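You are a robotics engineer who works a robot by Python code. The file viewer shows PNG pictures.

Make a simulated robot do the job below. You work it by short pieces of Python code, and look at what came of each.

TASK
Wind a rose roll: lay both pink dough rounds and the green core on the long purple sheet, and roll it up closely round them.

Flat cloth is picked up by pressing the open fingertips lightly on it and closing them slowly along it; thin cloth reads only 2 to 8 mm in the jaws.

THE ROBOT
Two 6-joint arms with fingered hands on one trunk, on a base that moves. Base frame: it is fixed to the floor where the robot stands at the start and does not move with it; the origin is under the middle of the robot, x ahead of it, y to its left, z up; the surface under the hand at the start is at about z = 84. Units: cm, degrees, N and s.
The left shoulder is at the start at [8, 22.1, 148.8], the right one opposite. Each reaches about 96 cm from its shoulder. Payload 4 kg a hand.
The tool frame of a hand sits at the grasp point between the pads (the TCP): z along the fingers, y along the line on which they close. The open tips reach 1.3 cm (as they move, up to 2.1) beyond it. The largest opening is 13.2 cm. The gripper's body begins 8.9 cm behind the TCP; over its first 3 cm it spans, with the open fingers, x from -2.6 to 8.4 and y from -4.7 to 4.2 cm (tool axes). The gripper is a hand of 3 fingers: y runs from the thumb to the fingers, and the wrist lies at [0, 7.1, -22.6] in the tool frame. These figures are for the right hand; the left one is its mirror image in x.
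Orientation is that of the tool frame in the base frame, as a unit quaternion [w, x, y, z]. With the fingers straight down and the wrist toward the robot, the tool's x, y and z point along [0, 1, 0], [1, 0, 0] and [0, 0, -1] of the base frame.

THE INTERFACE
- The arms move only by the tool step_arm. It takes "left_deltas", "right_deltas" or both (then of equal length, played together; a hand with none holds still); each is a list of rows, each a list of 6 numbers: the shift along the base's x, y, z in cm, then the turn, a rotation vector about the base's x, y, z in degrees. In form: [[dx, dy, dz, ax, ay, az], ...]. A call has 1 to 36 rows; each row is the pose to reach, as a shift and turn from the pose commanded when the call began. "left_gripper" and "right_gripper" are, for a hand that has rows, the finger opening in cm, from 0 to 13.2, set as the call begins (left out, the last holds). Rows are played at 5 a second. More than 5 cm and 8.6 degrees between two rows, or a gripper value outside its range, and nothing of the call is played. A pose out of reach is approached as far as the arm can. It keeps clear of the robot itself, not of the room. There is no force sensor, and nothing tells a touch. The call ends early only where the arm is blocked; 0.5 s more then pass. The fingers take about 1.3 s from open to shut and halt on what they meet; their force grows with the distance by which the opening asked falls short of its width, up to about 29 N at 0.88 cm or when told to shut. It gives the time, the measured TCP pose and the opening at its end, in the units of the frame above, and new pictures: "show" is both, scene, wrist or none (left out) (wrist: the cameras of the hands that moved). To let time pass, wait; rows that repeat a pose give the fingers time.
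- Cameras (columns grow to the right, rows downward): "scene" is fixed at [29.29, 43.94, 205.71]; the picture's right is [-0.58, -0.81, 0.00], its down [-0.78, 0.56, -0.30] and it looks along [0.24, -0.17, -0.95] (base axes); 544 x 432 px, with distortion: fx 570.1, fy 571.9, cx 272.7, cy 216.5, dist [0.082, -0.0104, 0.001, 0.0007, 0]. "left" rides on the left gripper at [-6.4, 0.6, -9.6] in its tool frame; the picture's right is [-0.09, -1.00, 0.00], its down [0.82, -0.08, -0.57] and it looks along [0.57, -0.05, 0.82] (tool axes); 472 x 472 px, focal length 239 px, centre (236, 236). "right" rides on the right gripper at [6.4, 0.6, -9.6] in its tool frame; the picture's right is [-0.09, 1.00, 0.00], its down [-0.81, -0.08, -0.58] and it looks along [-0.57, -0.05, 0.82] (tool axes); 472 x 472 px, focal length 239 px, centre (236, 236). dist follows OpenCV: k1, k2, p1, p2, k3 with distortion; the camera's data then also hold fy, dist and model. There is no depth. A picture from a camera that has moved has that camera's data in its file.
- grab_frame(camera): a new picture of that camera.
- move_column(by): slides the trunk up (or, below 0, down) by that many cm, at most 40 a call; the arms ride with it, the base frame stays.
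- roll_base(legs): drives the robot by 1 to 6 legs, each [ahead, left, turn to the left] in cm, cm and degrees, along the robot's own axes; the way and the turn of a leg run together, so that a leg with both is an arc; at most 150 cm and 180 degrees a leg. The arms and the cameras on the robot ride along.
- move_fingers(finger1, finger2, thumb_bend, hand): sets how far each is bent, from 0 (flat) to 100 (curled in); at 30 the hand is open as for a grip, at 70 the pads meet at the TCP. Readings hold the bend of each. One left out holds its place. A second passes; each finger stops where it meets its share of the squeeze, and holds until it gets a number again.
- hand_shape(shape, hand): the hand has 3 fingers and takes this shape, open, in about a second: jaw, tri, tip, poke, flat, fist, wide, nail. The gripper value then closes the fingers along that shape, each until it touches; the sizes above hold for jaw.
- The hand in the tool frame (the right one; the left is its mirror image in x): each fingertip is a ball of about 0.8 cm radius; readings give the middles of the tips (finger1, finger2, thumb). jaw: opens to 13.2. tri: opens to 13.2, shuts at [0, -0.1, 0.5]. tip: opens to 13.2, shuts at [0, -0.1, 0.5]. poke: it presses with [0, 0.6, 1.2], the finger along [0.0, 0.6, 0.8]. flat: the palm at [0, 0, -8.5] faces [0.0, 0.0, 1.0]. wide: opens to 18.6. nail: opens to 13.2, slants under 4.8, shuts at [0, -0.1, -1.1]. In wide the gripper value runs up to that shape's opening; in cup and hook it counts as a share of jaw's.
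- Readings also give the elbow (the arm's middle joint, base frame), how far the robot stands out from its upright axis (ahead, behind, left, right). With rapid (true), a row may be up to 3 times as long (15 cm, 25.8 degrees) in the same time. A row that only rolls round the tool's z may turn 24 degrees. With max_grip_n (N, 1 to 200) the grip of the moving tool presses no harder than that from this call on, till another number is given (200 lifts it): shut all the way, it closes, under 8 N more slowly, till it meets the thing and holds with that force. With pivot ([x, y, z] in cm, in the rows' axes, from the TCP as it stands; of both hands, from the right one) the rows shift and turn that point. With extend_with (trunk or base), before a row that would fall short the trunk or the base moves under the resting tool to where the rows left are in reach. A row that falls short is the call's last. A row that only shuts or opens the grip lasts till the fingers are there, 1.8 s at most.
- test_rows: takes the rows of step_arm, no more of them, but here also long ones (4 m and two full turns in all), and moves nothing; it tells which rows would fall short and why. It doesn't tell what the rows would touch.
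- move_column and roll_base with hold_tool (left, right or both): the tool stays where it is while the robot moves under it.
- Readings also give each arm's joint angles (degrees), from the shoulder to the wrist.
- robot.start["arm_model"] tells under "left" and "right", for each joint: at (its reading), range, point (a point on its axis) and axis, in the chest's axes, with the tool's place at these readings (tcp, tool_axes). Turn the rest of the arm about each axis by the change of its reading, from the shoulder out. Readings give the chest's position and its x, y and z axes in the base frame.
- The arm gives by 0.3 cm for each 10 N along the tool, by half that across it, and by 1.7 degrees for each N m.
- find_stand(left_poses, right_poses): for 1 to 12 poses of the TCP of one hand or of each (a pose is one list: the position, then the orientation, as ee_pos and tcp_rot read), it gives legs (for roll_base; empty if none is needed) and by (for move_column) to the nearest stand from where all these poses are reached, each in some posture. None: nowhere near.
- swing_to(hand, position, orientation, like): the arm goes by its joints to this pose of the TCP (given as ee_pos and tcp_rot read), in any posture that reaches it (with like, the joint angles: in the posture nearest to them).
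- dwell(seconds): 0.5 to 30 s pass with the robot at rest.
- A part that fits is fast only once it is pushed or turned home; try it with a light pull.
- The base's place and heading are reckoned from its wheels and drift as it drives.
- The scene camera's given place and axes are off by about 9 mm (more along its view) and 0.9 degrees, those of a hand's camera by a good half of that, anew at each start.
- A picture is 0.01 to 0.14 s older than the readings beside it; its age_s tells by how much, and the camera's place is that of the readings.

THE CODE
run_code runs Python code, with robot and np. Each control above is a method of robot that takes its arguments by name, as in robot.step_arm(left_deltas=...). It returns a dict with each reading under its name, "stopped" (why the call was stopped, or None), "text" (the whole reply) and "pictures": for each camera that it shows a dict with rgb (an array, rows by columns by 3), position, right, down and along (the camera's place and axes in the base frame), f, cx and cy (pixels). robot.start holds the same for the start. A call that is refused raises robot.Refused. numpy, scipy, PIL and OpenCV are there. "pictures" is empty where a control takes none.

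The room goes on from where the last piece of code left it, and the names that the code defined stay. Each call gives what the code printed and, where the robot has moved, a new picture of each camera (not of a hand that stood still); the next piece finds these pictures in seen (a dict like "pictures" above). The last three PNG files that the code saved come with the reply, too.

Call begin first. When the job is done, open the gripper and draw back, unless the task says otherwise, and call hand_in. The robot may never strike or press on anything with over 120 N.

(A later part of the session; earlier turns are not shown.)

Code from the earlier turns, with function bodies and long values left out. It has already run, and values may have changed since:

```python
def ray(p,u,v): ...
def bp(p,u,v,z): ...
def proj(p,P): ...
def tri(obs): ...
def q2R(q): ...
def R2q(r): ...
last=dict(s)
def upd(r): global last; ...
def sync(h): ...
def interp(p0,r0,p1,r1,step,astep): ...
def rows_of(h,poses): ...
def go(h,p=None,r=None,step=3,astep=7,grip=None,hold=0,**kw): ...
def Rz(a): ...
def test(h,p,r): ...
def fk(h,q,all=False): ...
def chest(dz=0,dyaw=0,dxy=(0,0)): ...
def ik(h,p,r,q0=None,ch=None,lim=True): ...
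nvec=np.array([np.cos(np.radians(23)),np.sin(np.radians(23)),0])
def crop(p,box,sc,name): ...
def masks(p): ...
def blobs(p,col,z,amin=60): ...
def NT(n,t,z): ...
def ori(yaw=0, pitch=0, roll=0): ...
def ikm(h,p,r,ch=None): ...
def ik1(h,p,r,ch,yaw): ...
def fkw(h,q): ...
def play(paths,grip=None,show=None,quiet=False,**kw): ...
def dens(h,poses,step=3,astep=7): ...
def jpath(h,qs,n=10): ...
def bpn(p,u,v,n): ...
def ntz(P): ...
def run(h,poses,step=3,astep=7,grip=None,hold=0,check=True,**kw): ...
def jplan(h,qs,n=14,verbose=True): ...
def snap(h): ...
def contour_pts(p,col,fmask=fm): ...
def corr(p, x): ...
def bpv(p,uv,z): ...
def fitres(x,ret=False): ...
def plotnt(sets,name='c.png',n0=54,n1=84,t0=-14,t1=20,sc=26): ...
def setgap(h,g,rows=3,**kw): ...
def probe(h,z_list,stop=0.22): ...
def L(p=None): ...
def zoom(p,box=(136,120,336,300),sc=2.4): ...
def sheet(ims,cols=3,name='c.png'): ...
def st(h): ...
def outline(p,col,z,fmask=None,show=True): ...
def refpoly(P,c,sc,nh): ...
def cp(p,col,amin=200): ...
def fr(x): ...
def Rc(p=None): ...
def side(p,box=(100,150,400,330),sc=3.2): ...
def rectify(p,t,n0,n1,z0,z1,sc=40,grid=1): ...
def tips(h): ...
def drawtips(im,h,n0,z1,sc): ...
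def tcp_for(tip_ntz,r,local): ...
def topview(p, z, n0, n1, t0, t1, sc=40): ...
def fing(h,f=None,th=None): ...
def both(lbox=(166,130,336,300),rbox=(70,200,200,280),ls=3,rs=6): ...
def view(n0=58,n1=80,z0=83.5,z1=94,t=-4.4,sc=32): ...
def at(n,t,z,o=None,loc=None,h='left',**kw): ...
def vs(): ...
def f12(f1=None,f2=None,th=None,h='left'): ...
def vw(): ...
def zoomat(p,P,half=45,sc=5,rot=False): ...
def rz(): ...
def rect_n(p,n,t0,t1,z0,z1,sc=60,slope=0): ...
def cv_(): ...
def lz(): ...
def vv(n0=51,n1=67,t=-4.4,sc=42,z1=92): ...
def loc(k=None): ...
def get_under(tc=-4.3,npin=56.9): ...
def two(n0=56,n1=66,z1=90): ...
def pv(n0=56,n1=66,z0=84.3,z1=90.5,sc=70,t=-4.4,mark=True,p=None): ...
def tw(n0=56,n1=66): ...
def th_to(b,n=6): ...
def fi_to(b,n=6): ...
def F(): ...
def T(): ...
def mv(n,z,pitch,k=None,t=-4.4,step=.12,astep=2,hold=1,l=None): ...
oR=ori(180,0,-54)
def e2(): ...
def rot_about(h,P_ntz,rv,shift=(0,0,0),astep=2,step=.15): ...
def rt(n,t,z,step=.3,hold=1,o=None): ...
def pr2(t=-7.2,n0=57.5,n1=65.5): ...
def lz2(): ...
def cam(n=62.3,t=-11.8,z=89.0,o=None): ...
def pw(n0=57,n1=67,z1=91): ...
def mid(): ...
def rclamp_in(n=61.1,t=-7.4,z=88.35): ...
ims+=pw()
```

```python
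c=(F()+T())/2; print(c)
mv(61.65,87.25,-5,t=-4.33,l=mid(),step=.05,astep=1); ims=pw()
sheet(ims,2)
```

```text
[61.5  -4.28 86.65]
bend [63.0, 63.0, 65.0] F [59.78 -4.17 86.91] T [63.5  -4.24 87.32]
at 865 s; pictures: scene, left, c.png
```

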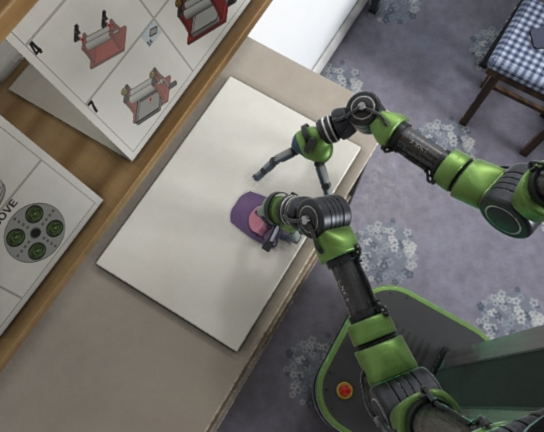

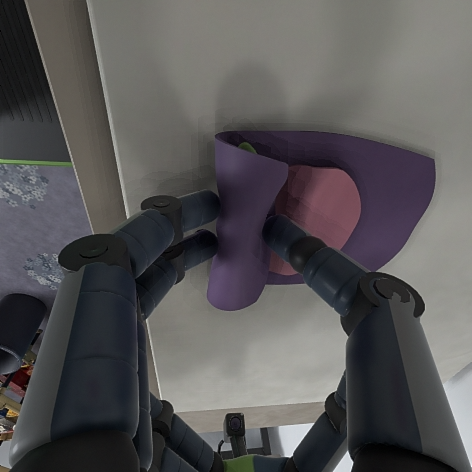

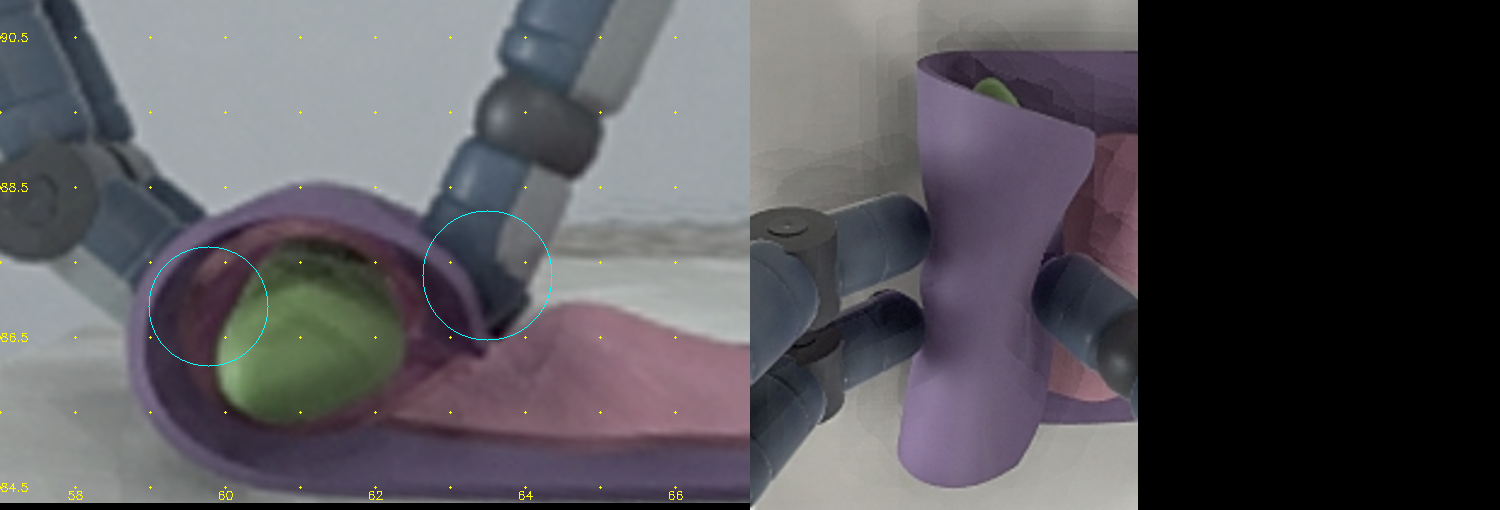

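```python
mv(62.05,87.9,8,t=-4.33,l=mid(),step=.05,astep=1); ims=pw()
mv(62.5,88.35,22,t=-4.33,l=mid(),step=.05,astep=1); ims+=pw()
sheet(ims,2)
```

```text
bend [63.0, 63.0, 65.0] F [60.14 -4.36 88.03] T [63.87 -4.42 87.59]
bend [63.0, 63.0, 65.0] F [60.7  -4.24 88.72] T [64.21 -4.3  87.39]
at 872 s; pictures: scene, left, c.png
```

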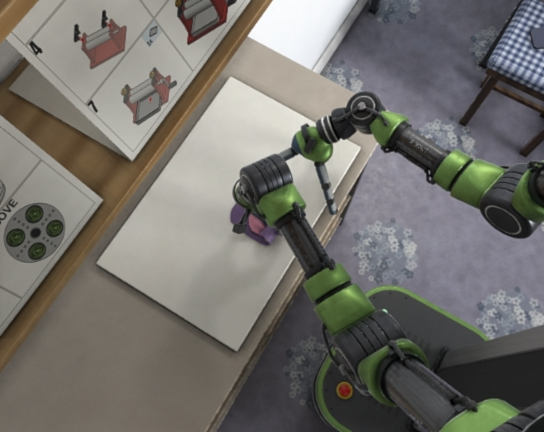

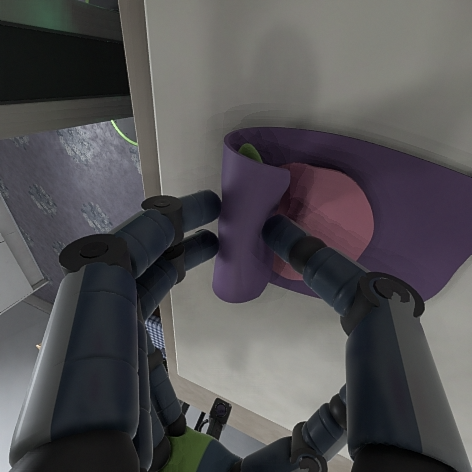

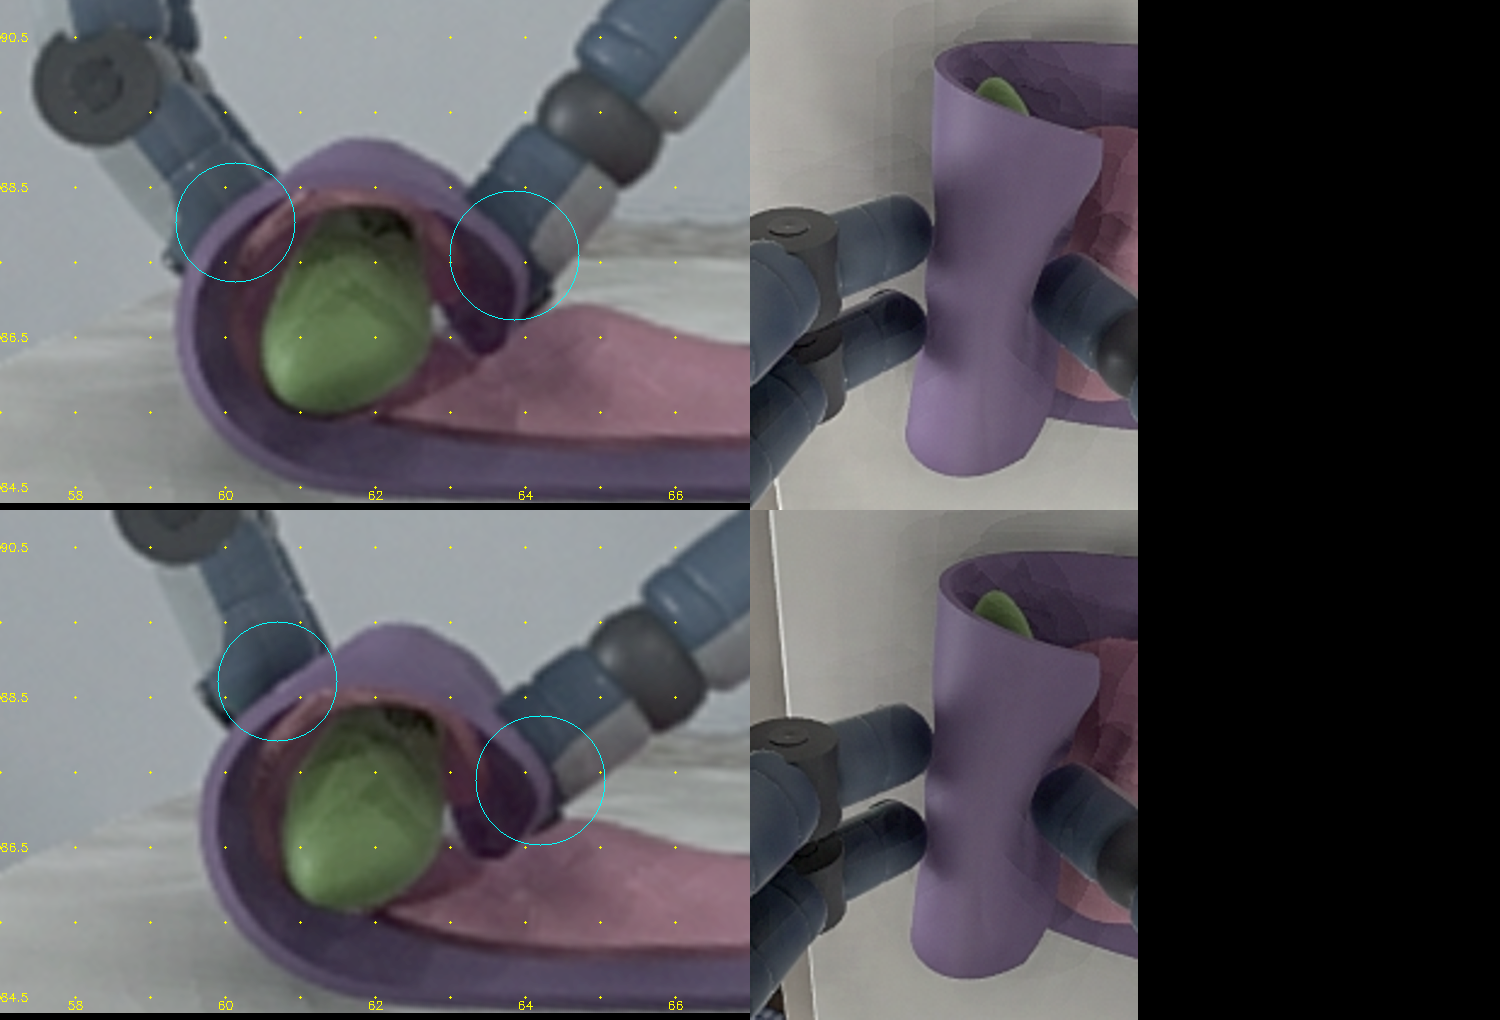

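```python
mv(62.8,88.75,34,t=-4.33,l=mid(),step=.05,astep=1); ims=pw(58,68)
mv(63.05,88.95,44,t=-4.33,l=mid(),step=.05,astep=1); ims+=pw(58,68)
sheet(ims,2)
```

```text
bend [64.0, 64.0, 65.0] F [61.21 -4.3  89.65] T [64.15 -4.27 87.7 ]
bend [64.0, 64.0, 65.0] F [61.87 -4.29 90.04] T [64.44 -4.25 87.62]
at 878 s; pictures: scene, left, c.png
```

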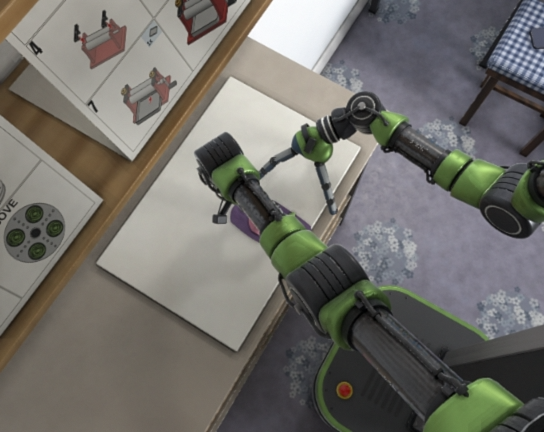

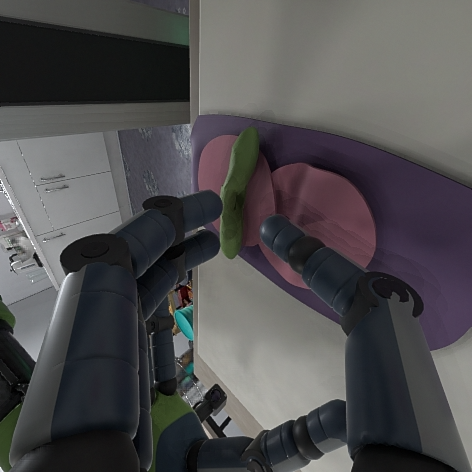

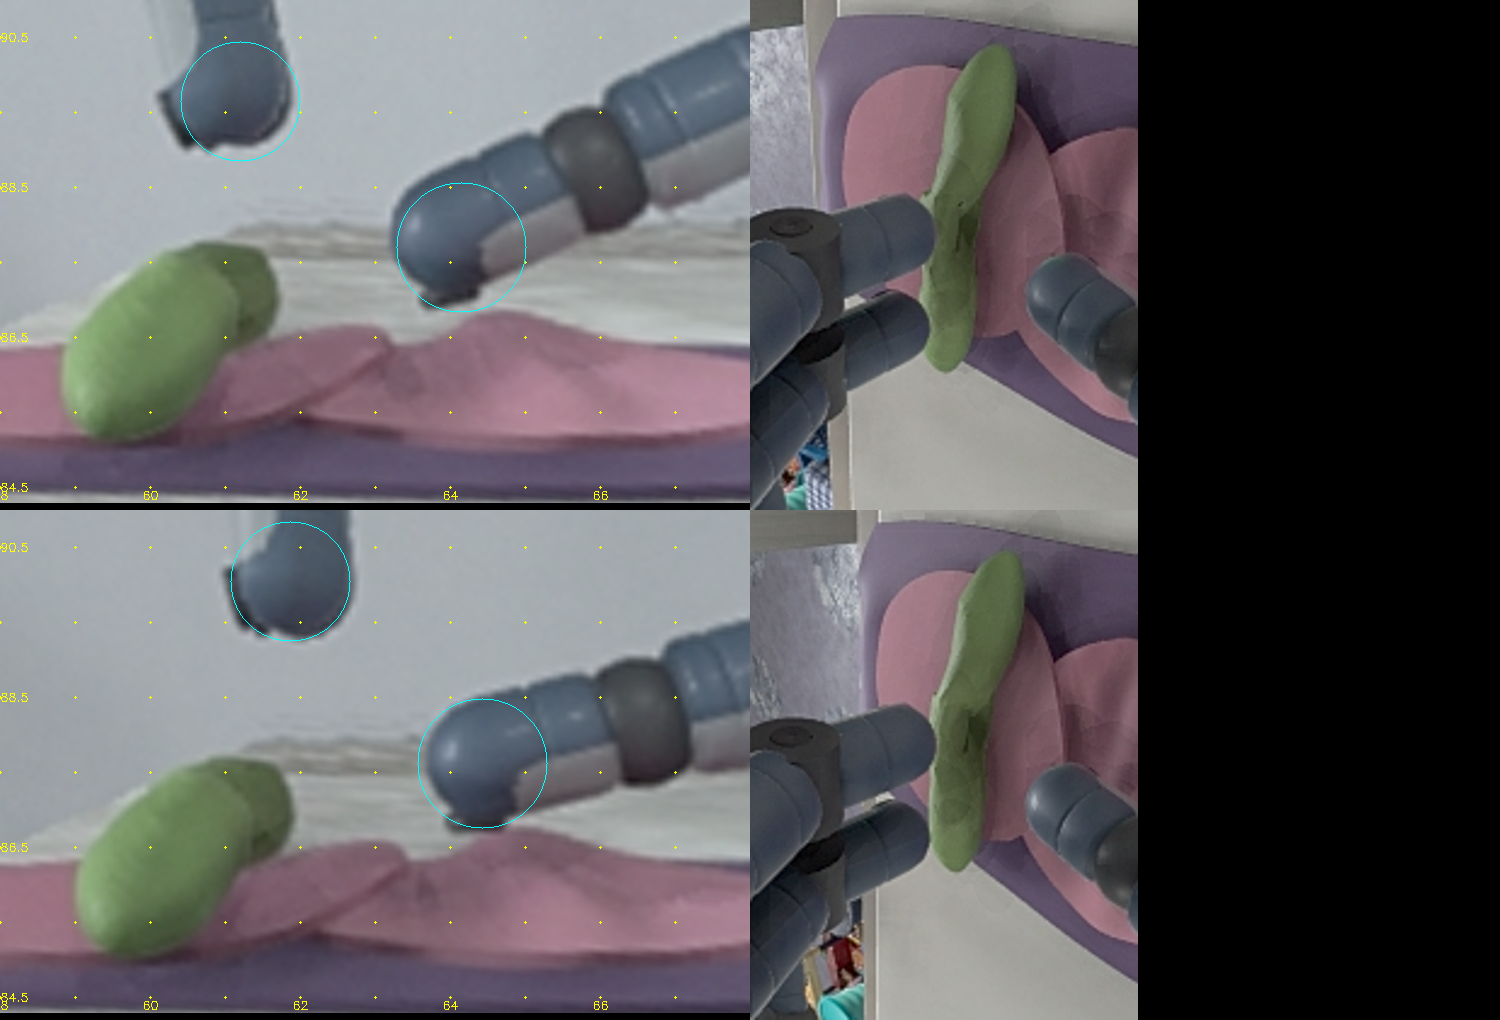

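```python
mv(62.5,91.5,30,t=-4.33,l=mid(),step=.5,astep=4)
mv(60.5,92,-8,t=-4.33,l=mid(),step=.5,astep=4)
f12(45,45,45); f12(45,45,45); f12(45,45,45)
pl=L()
sheet([topview(pl,86.3,52,75,-12,3,40),pv(52,68,84,90,57,mark=False)],1)
```

```text
bend [64.0, 64.0, 65.0] F [60.95 -4.23 92.25] T [64.04 -4.2  90.53]
bend [64.0, 64.0, 65.0] F [58.73 -4.16 91.64] T [62.22 -4.12 92.16]
[52.0, 52.0, 52.0] [56.83 -2.97 91.22 56.98 -5.35 91.15 64.69 -4.15 92.41]
[45.0, 45.0, 45.0] [55.7  -2.98 91.17 55.64 -5.34 91.1  65.51 -4.25 92.8 ]
[45.0, 45.0, 45.0] [55.67 -2.9  91.3  55.64 -5.34 91.1  65.51 -4.25 92.8 ]
at 885 s; pictures: scene, left, c.png
```

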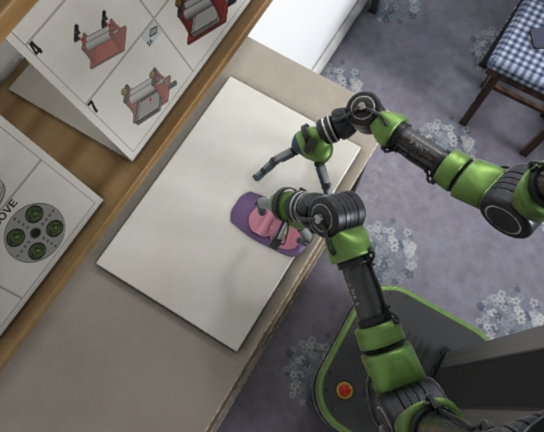

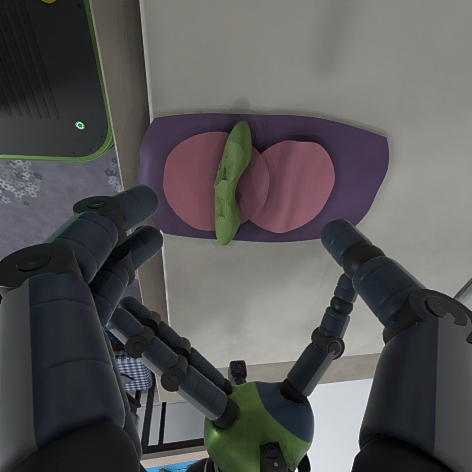

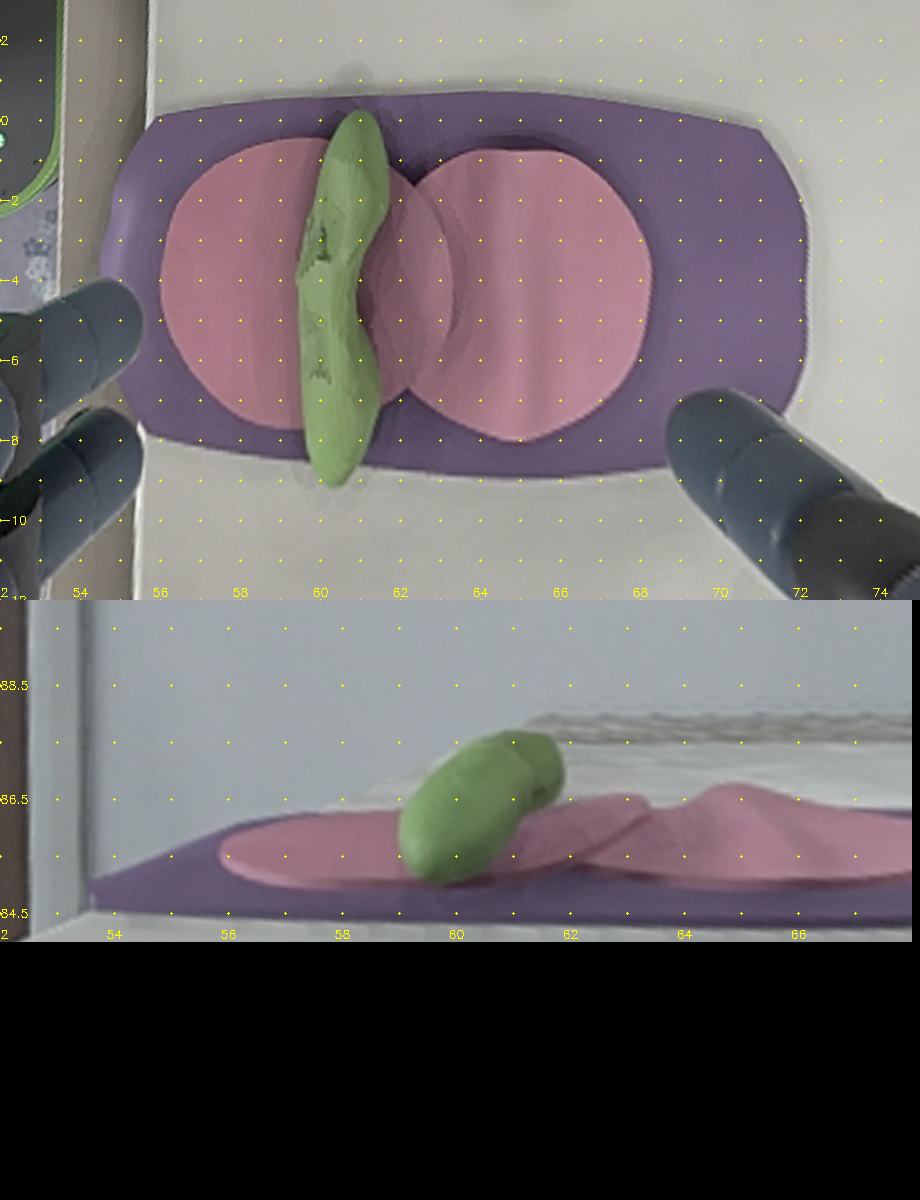

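```python
cam(58.5,-15.5,89.3)
mv(52.4,88,-34,t=-4.3,step=.6,astep=4); th_to(50); fi_to(61)
mv(53.2,86.6,-34,t=-4.3,step=.3); mv(53.25,85.2,-34,t=-4.3,step=.15,hold=2)
ims=e2()
mv(53.7,85.2,-34,t=-4.3,step=.1); mv(54.05,85.85,-34,t=-4.3,step=.1); mv(54.35,86.5,-34,t=-4.3,step=.1)
ims+=e2()
sheet(ims,2)
```

```text
cam [ 58.14 -25.58  89.02] [ 48.27 -17.29  88.87  48.31 -16.19  90.94  66.57 -15.45  89.16]
bend [45.0, 45.0, 45.0] F [52.28 -4.09 87.72] T [60.39 -4.27 93.53]
[45.0, 45.0, 50.0] [[-1.27, 4.9, 0.5], [1.17, 4.94, 0.69], [0.01, -4.17, 0.43]] [52.27 -2.81 87.91 52.32 -5.25 87.72 59.73 -4.17 93.05]
[61.0, 61.0, 50.0] [[-1.25, 2.34, 0.57], [1.21, 2.27, 0.59], [0.01, -4.17, 0.43]] [54.42 -2.85 89.3  54.48 -5.31 89.31 59.73 -4.17 93.06]
bend [61.0, 61.0, 50.0] F [53.24 -4.16 86.47] T [58.51 -4.24 90.22]
bend [61.0, 61.0, 50.0] F [53.24 -4.17 85.07] T [58.52 -4.25 88.82]
bend [61.0, 61.0, 50.0] F [53.71 -4.24 85.1 ] T [58.99 -4.32 88.85]
bend [61.0, 61.0, 50.0] F [53.88 -4.21 85.64] T [59.17 -4.3  89.38]
bend [61.0, 61.0, 50.0] F [54.27 -4.09 86.37] T [59.56 -4.18 90.11]
at 904 s; pictures: scene, right, left, c.png
```

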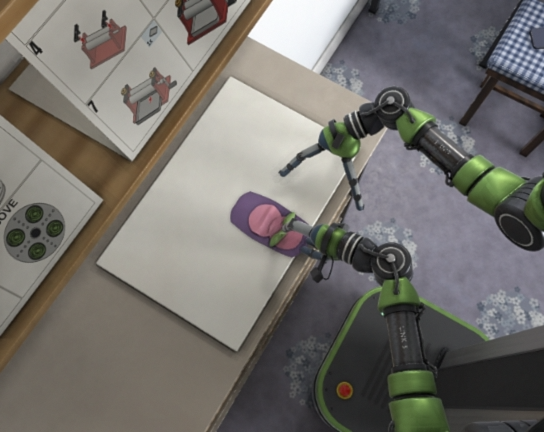

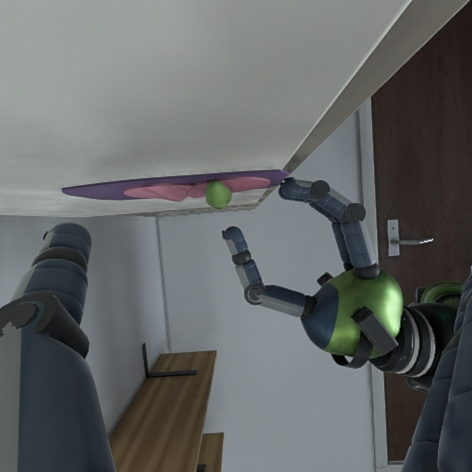

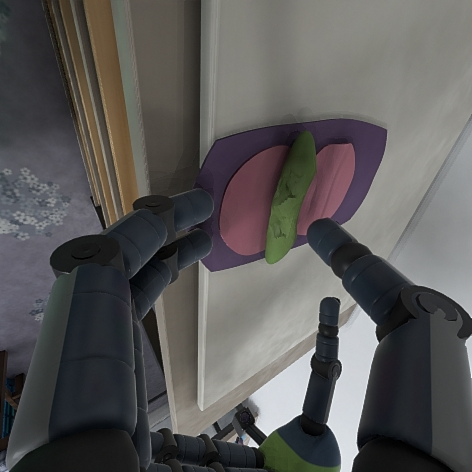

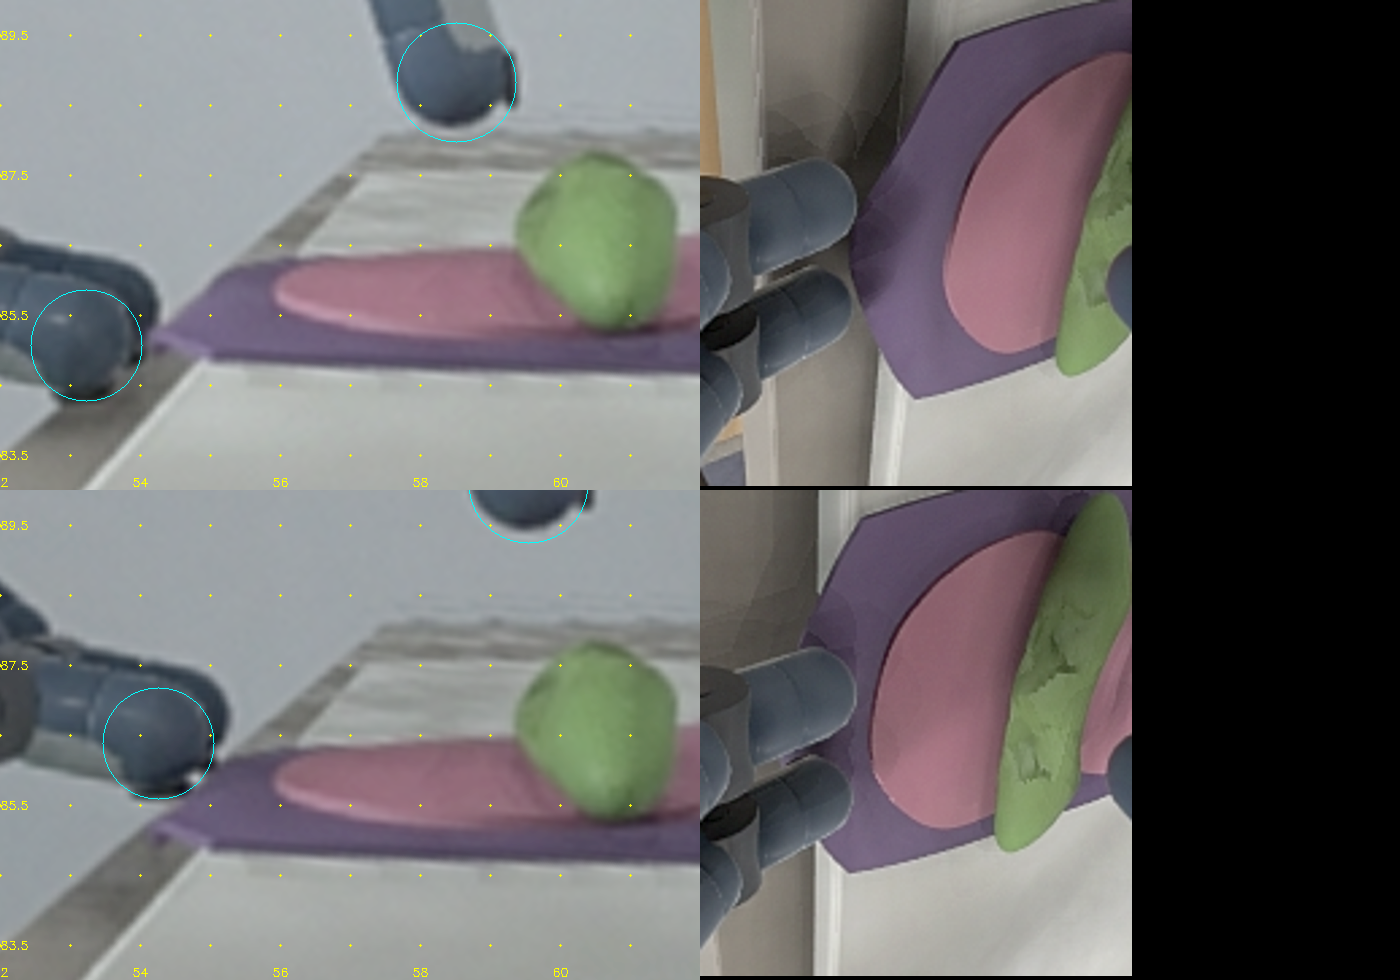

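```python
mv(53.2,86.5,-34,t=-4.3,step=.3); mv(53.25,85.2,-34,t=-4.3,step=.15,hold=1)
mv(54.0,85.2,-34,t=-4.3,step=.1); ims=e2()
mv(54.35,85.85,-34,t=-4.3,step=.1); mv(54.7,86.6,-34,t=-4.3,step=.1)
ims+=e2()
sheet(ims,2)
```

```text
bend [61.0, 61.0, 50.0] F [53.28 -4.14 86.42] T [58.57 -4.23 90.16]
bend [61.0, 61.0, 50.0] F [53.12 -4.21 85.1 ] T [58.41 -4.29 88.84]
bend [61.0, 61.0, 50.0] F [54.03 -4.22 84.97] T [59.31 -4.31 88.71]
bend [61.0, 61.0, 50.0] F [54.35 -4.24 85.63] T [59.63 -4.34 89.37]
bend [61.0, 61.0, 50.0] F [54.62 -4.31 86.39] T [59.91 -4.4  90.12]
at 913 s; pictures: scene, left, c.png
```

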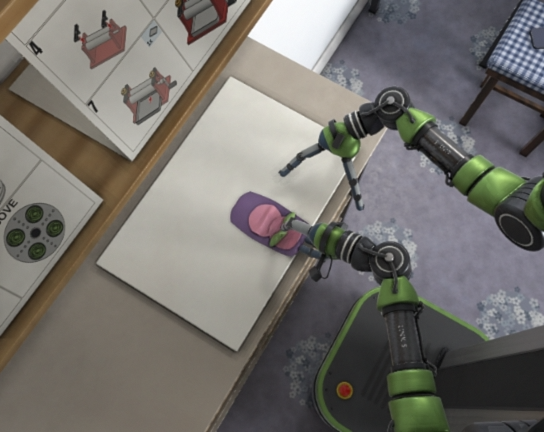

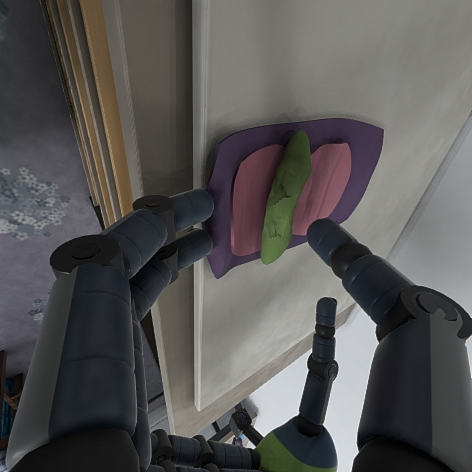

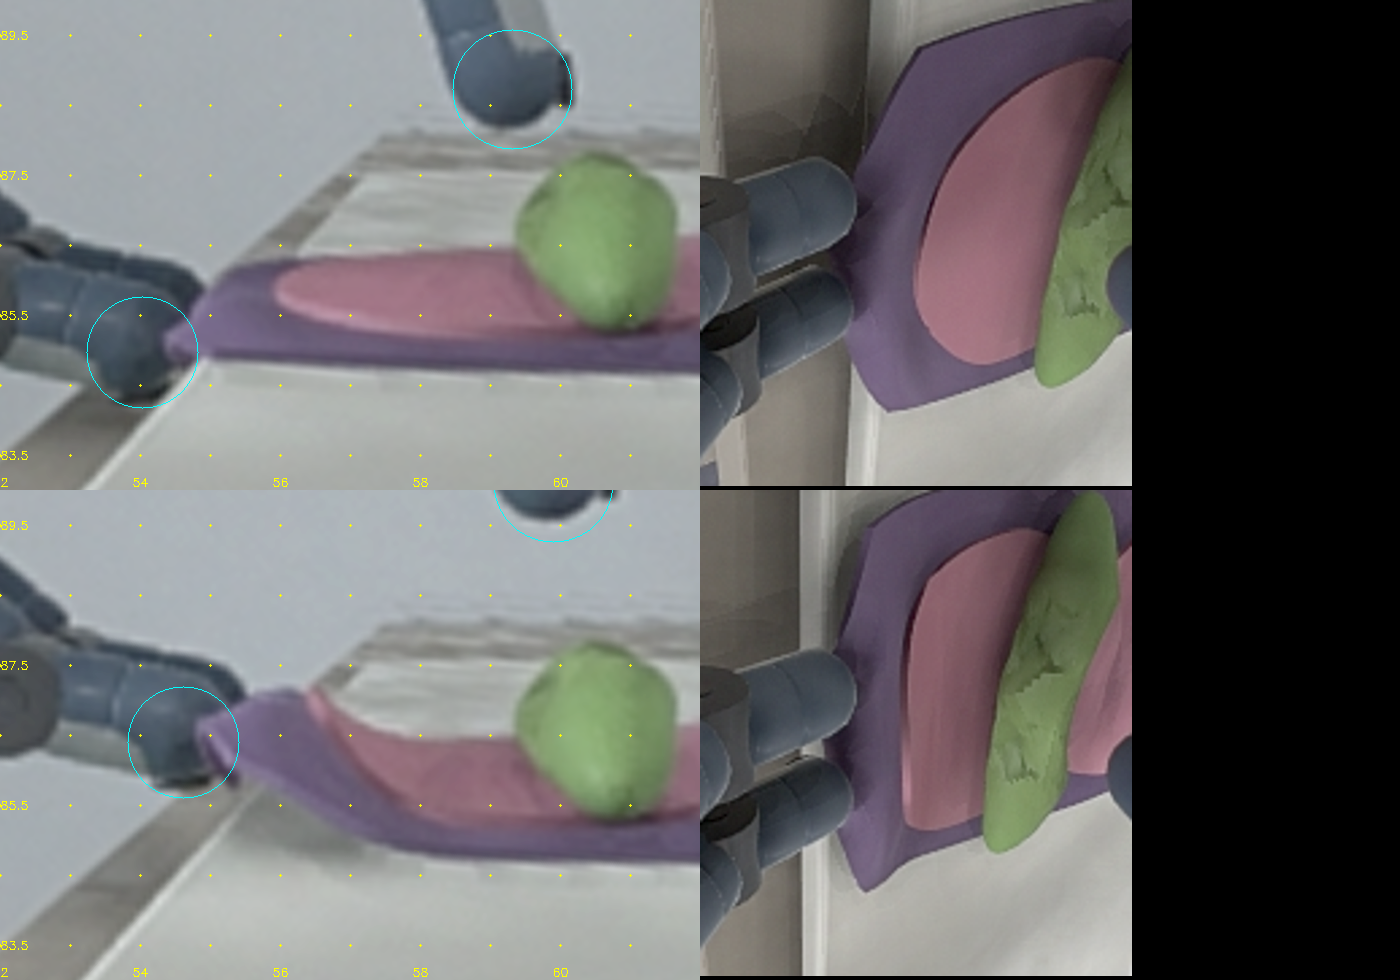

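```python
f12(None,52); f12(None,52)
rot_about('left',tips('left')[0],nvec*18,shift=(.15,0,.3))
ims=e2()
f12(None,57); f12(None,62); ims+=e2(); sheet(ims,2)
```

```text
[61.0, 53.0, 50.0] [54.6  -3.09 86.4  53.56 -5.63 85.69 59.91 -4.4  90.14]
[61.0, 52.0, 50.0] [54.6  -3.08 86.4  53.45 -5.51 85.57 59.92 -4.39 90.14]
[54.79 -3.18 86.8  53.63 -5.23 85.27 60.11 -5.58 89.96]
[61.0, 56.0, 50.0] [54.81 -3.15 86.83 54.04 -5.31 85.59 60.13 -5.56 89.99]
[61.0, 61.0, 50.0] [54.77 -3.15 86.82 54.97 -5.46 86.16 60.11 -5.55 89.95]
at 920 s; pictures: scene, left, c.png
```

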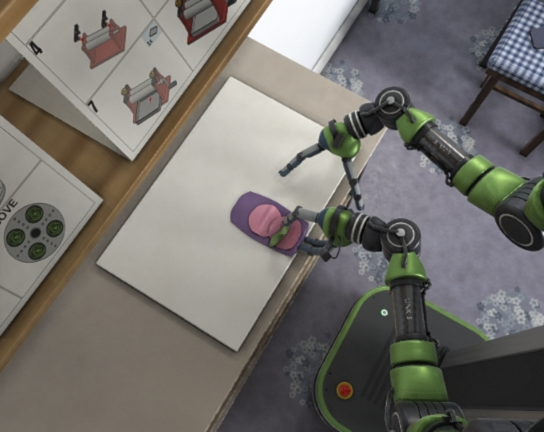

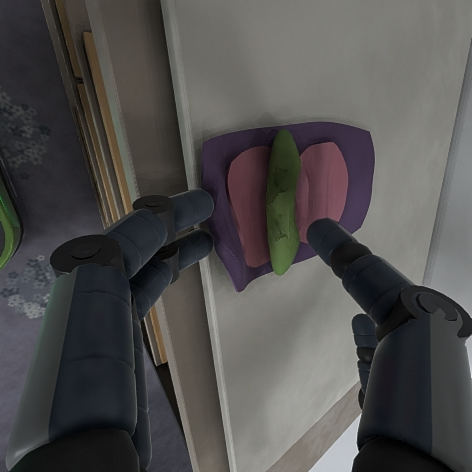

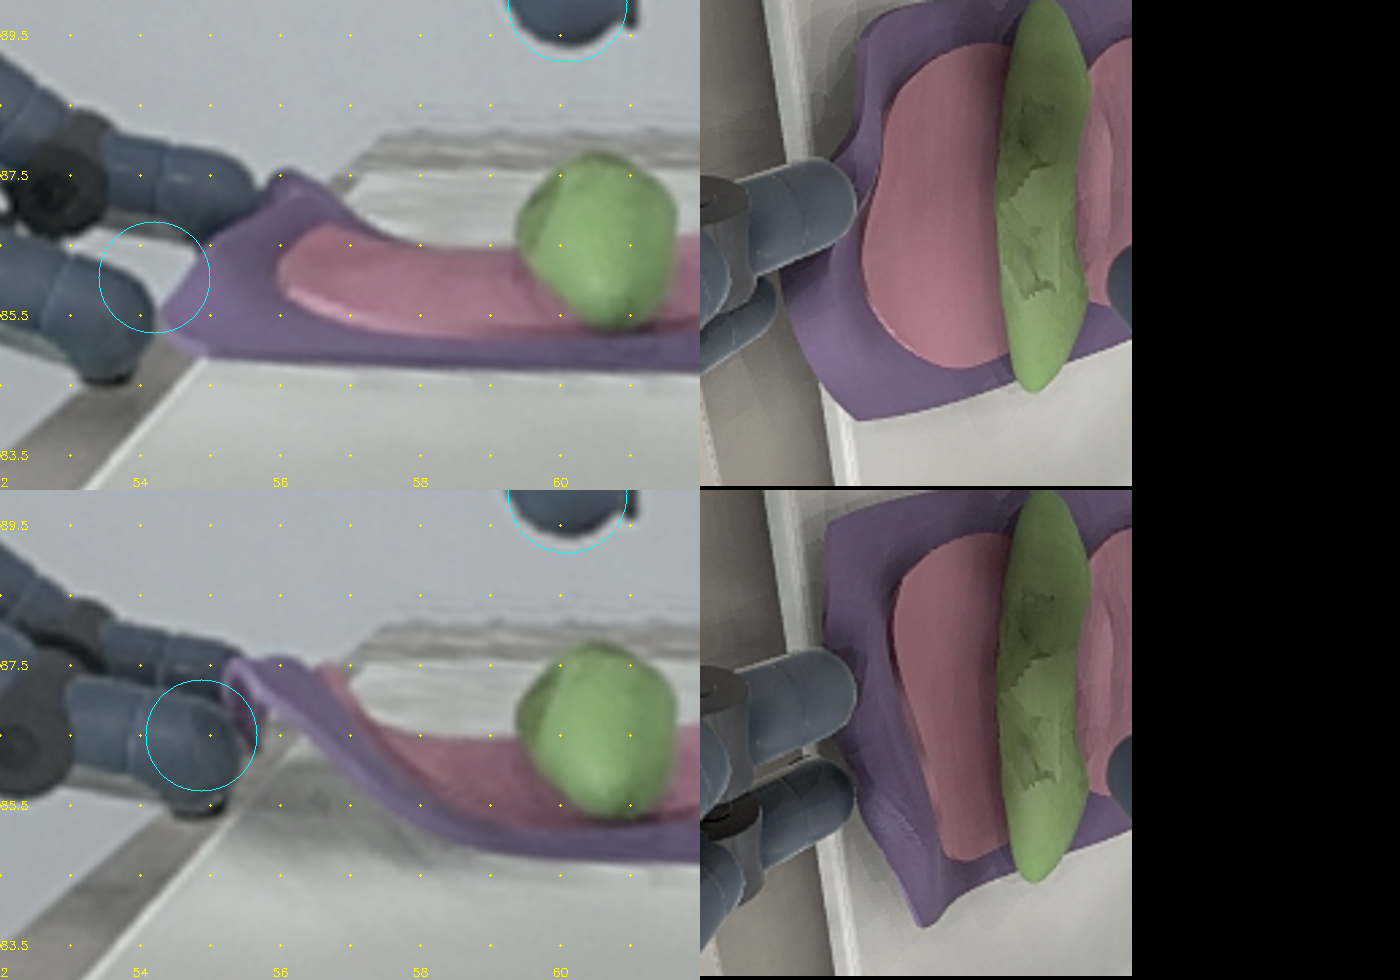

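```python
f12(52,None); f12(52,None)
ims=e2()
rot_about('left',tips('left')[1],-nvec*26,shift=(0,0,.35))
ims+=e2(); sheet(ims,2)
```

```text
[52.0, 62.0, 50.0] [53.65 -2.93 86.01 54.9  -5.51 86.1  60.16 -5.53 89.91]
[52.0, 62.0, 50.0] [53.64 -2.95 85.96 54.9  -5.51 86.1  60.16 -5.53 89.91]
[53.47 -3.01 85.07 54.73 -5.23 86.45 59.98 -3.57 89.78]
at 925 s; pictures: scene, left, c.png
```

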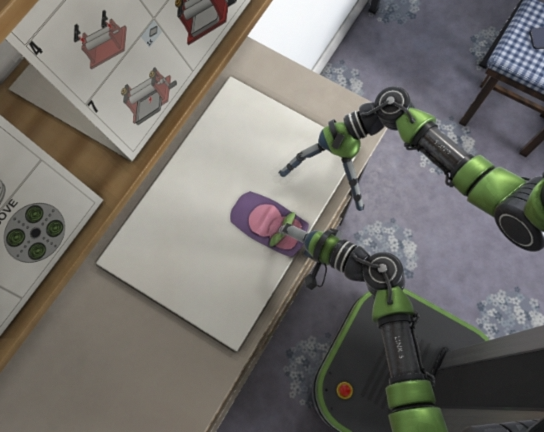

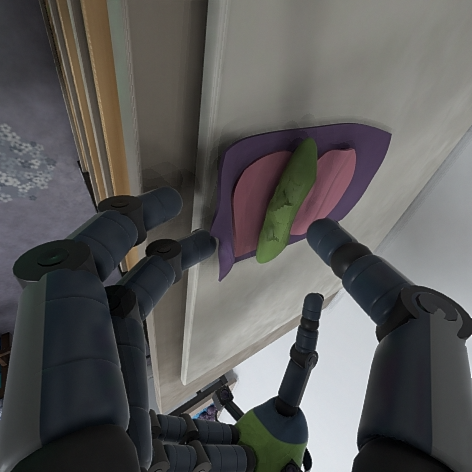

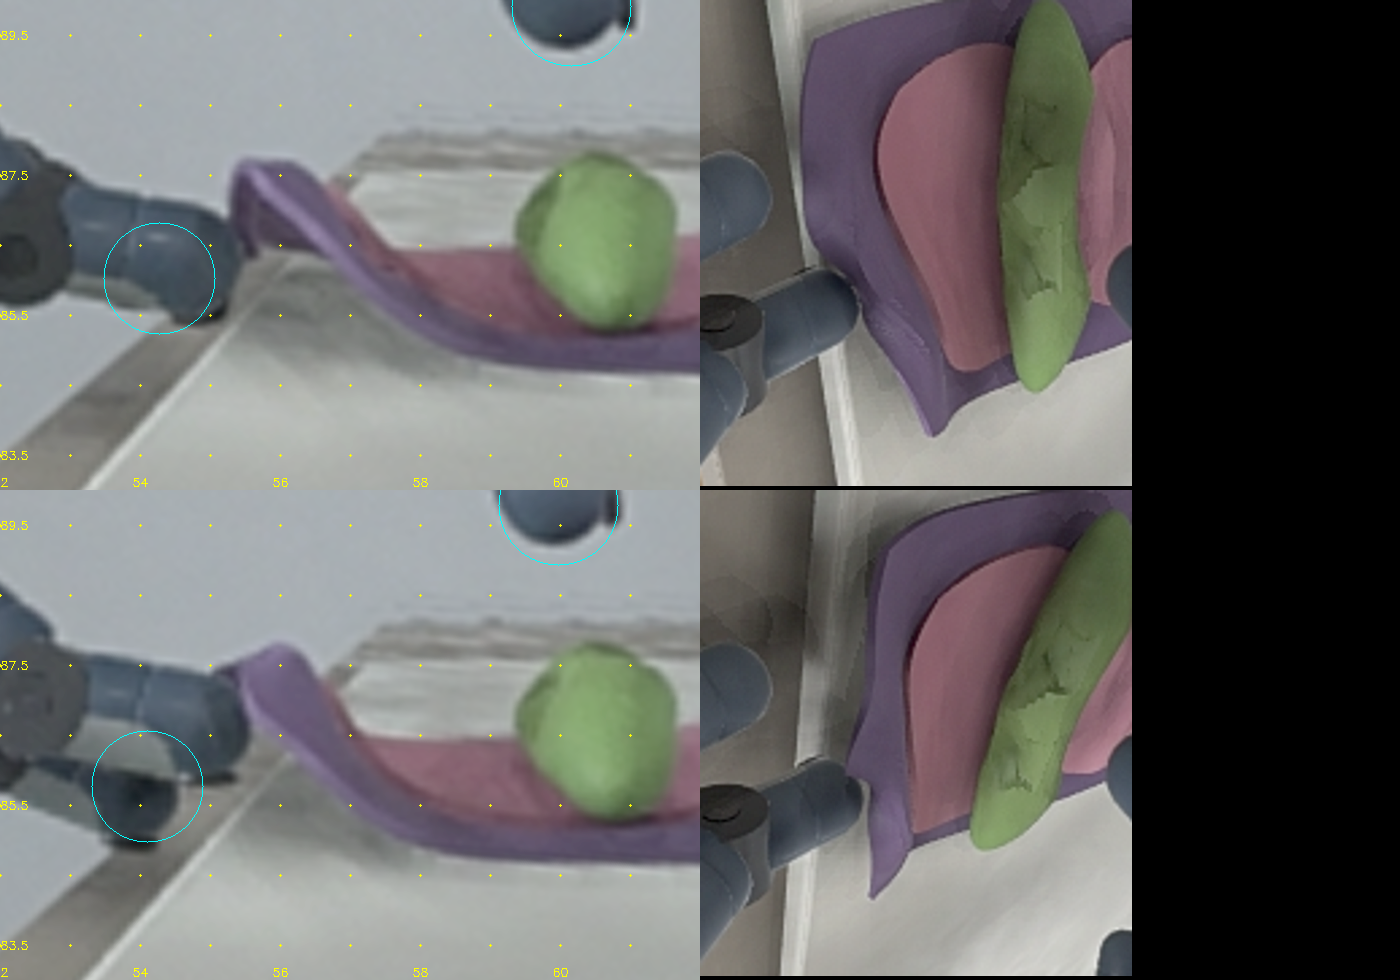

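```python
f12(58,None); f12(62,None); ims=e2()
rot_about('left',tips('left')[1],nvec*8,shift=(.25,-.2,-.05))
ims+=e2(); sheet(ims,2)
```

```text
[57.0, 62.0, 50.0] [54.15 -2.92 85.44 54.75 -5.25 86.44 60.   -3.59 89.77]
[61.0, 62.0, 50.0] [54.81 -2.8  85.94 54.73 -5.25 86.44 59.98 -3.59 89.77]
[55.48 -3.18 86.7  55.09 -5.52 86.4  60.33 -4.33 89.94]
at 928 s; pictures: scene, left, c.png
```

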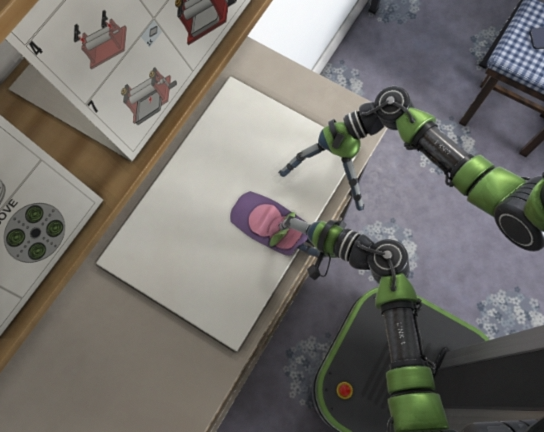

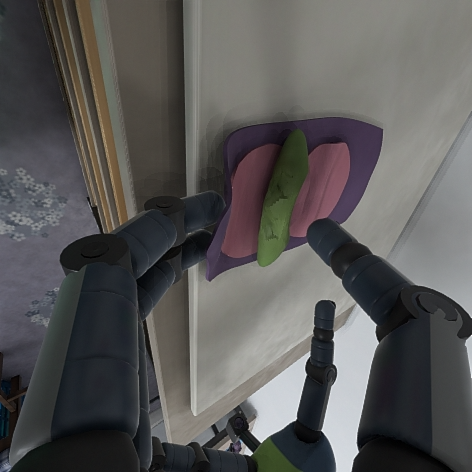

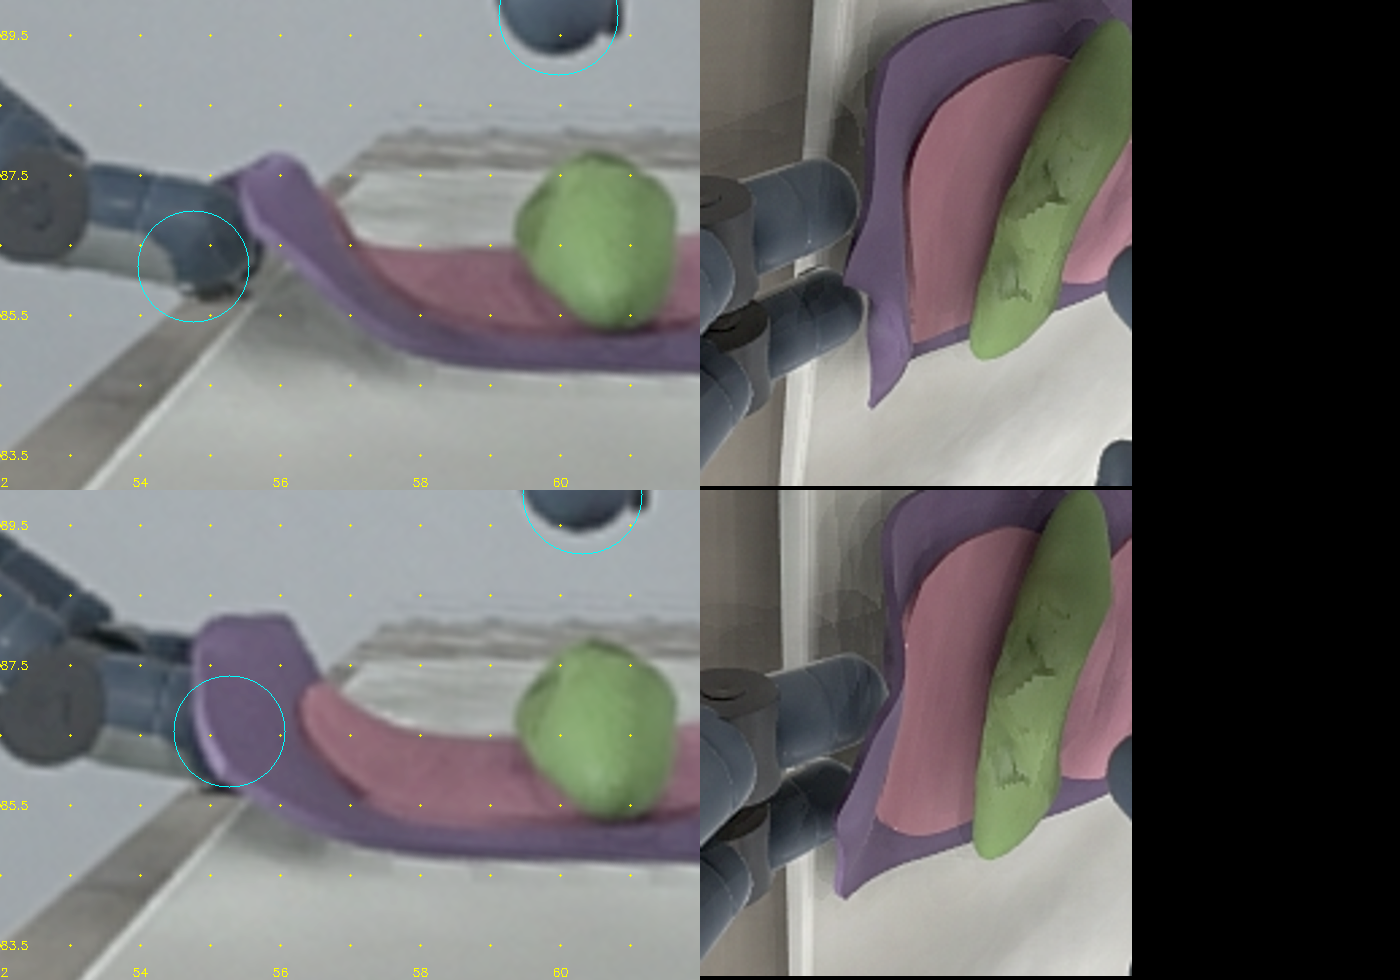

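```python
print(last['left_bend']); f12(63,63)
mv(55.9,86.55,-30,t=-4.3,step=.12); ims=e2()
mv(57.3,86.55,-26,t=-4.3,step=.15); ims+=tw(53,63); sheet(ims,2)
```

```text
[65.0, 62.0, 50.0]
[63.0, 63.0, 50.0] [55.38 -3.08 86.44 55.29 -5.5  86.42 60.33 -4.33 89.93]
bend [63.0, 63.0, 50.0] F [55.71 -4.34 86.57] T [61.03 -4.33 89.7 ]
bend [63.0, 63.0, 50.0] F [57.24 -4.16 86.33] T [62.78 -4.17 89.07]
at 933 s; pictures: scene, left, c.png
```

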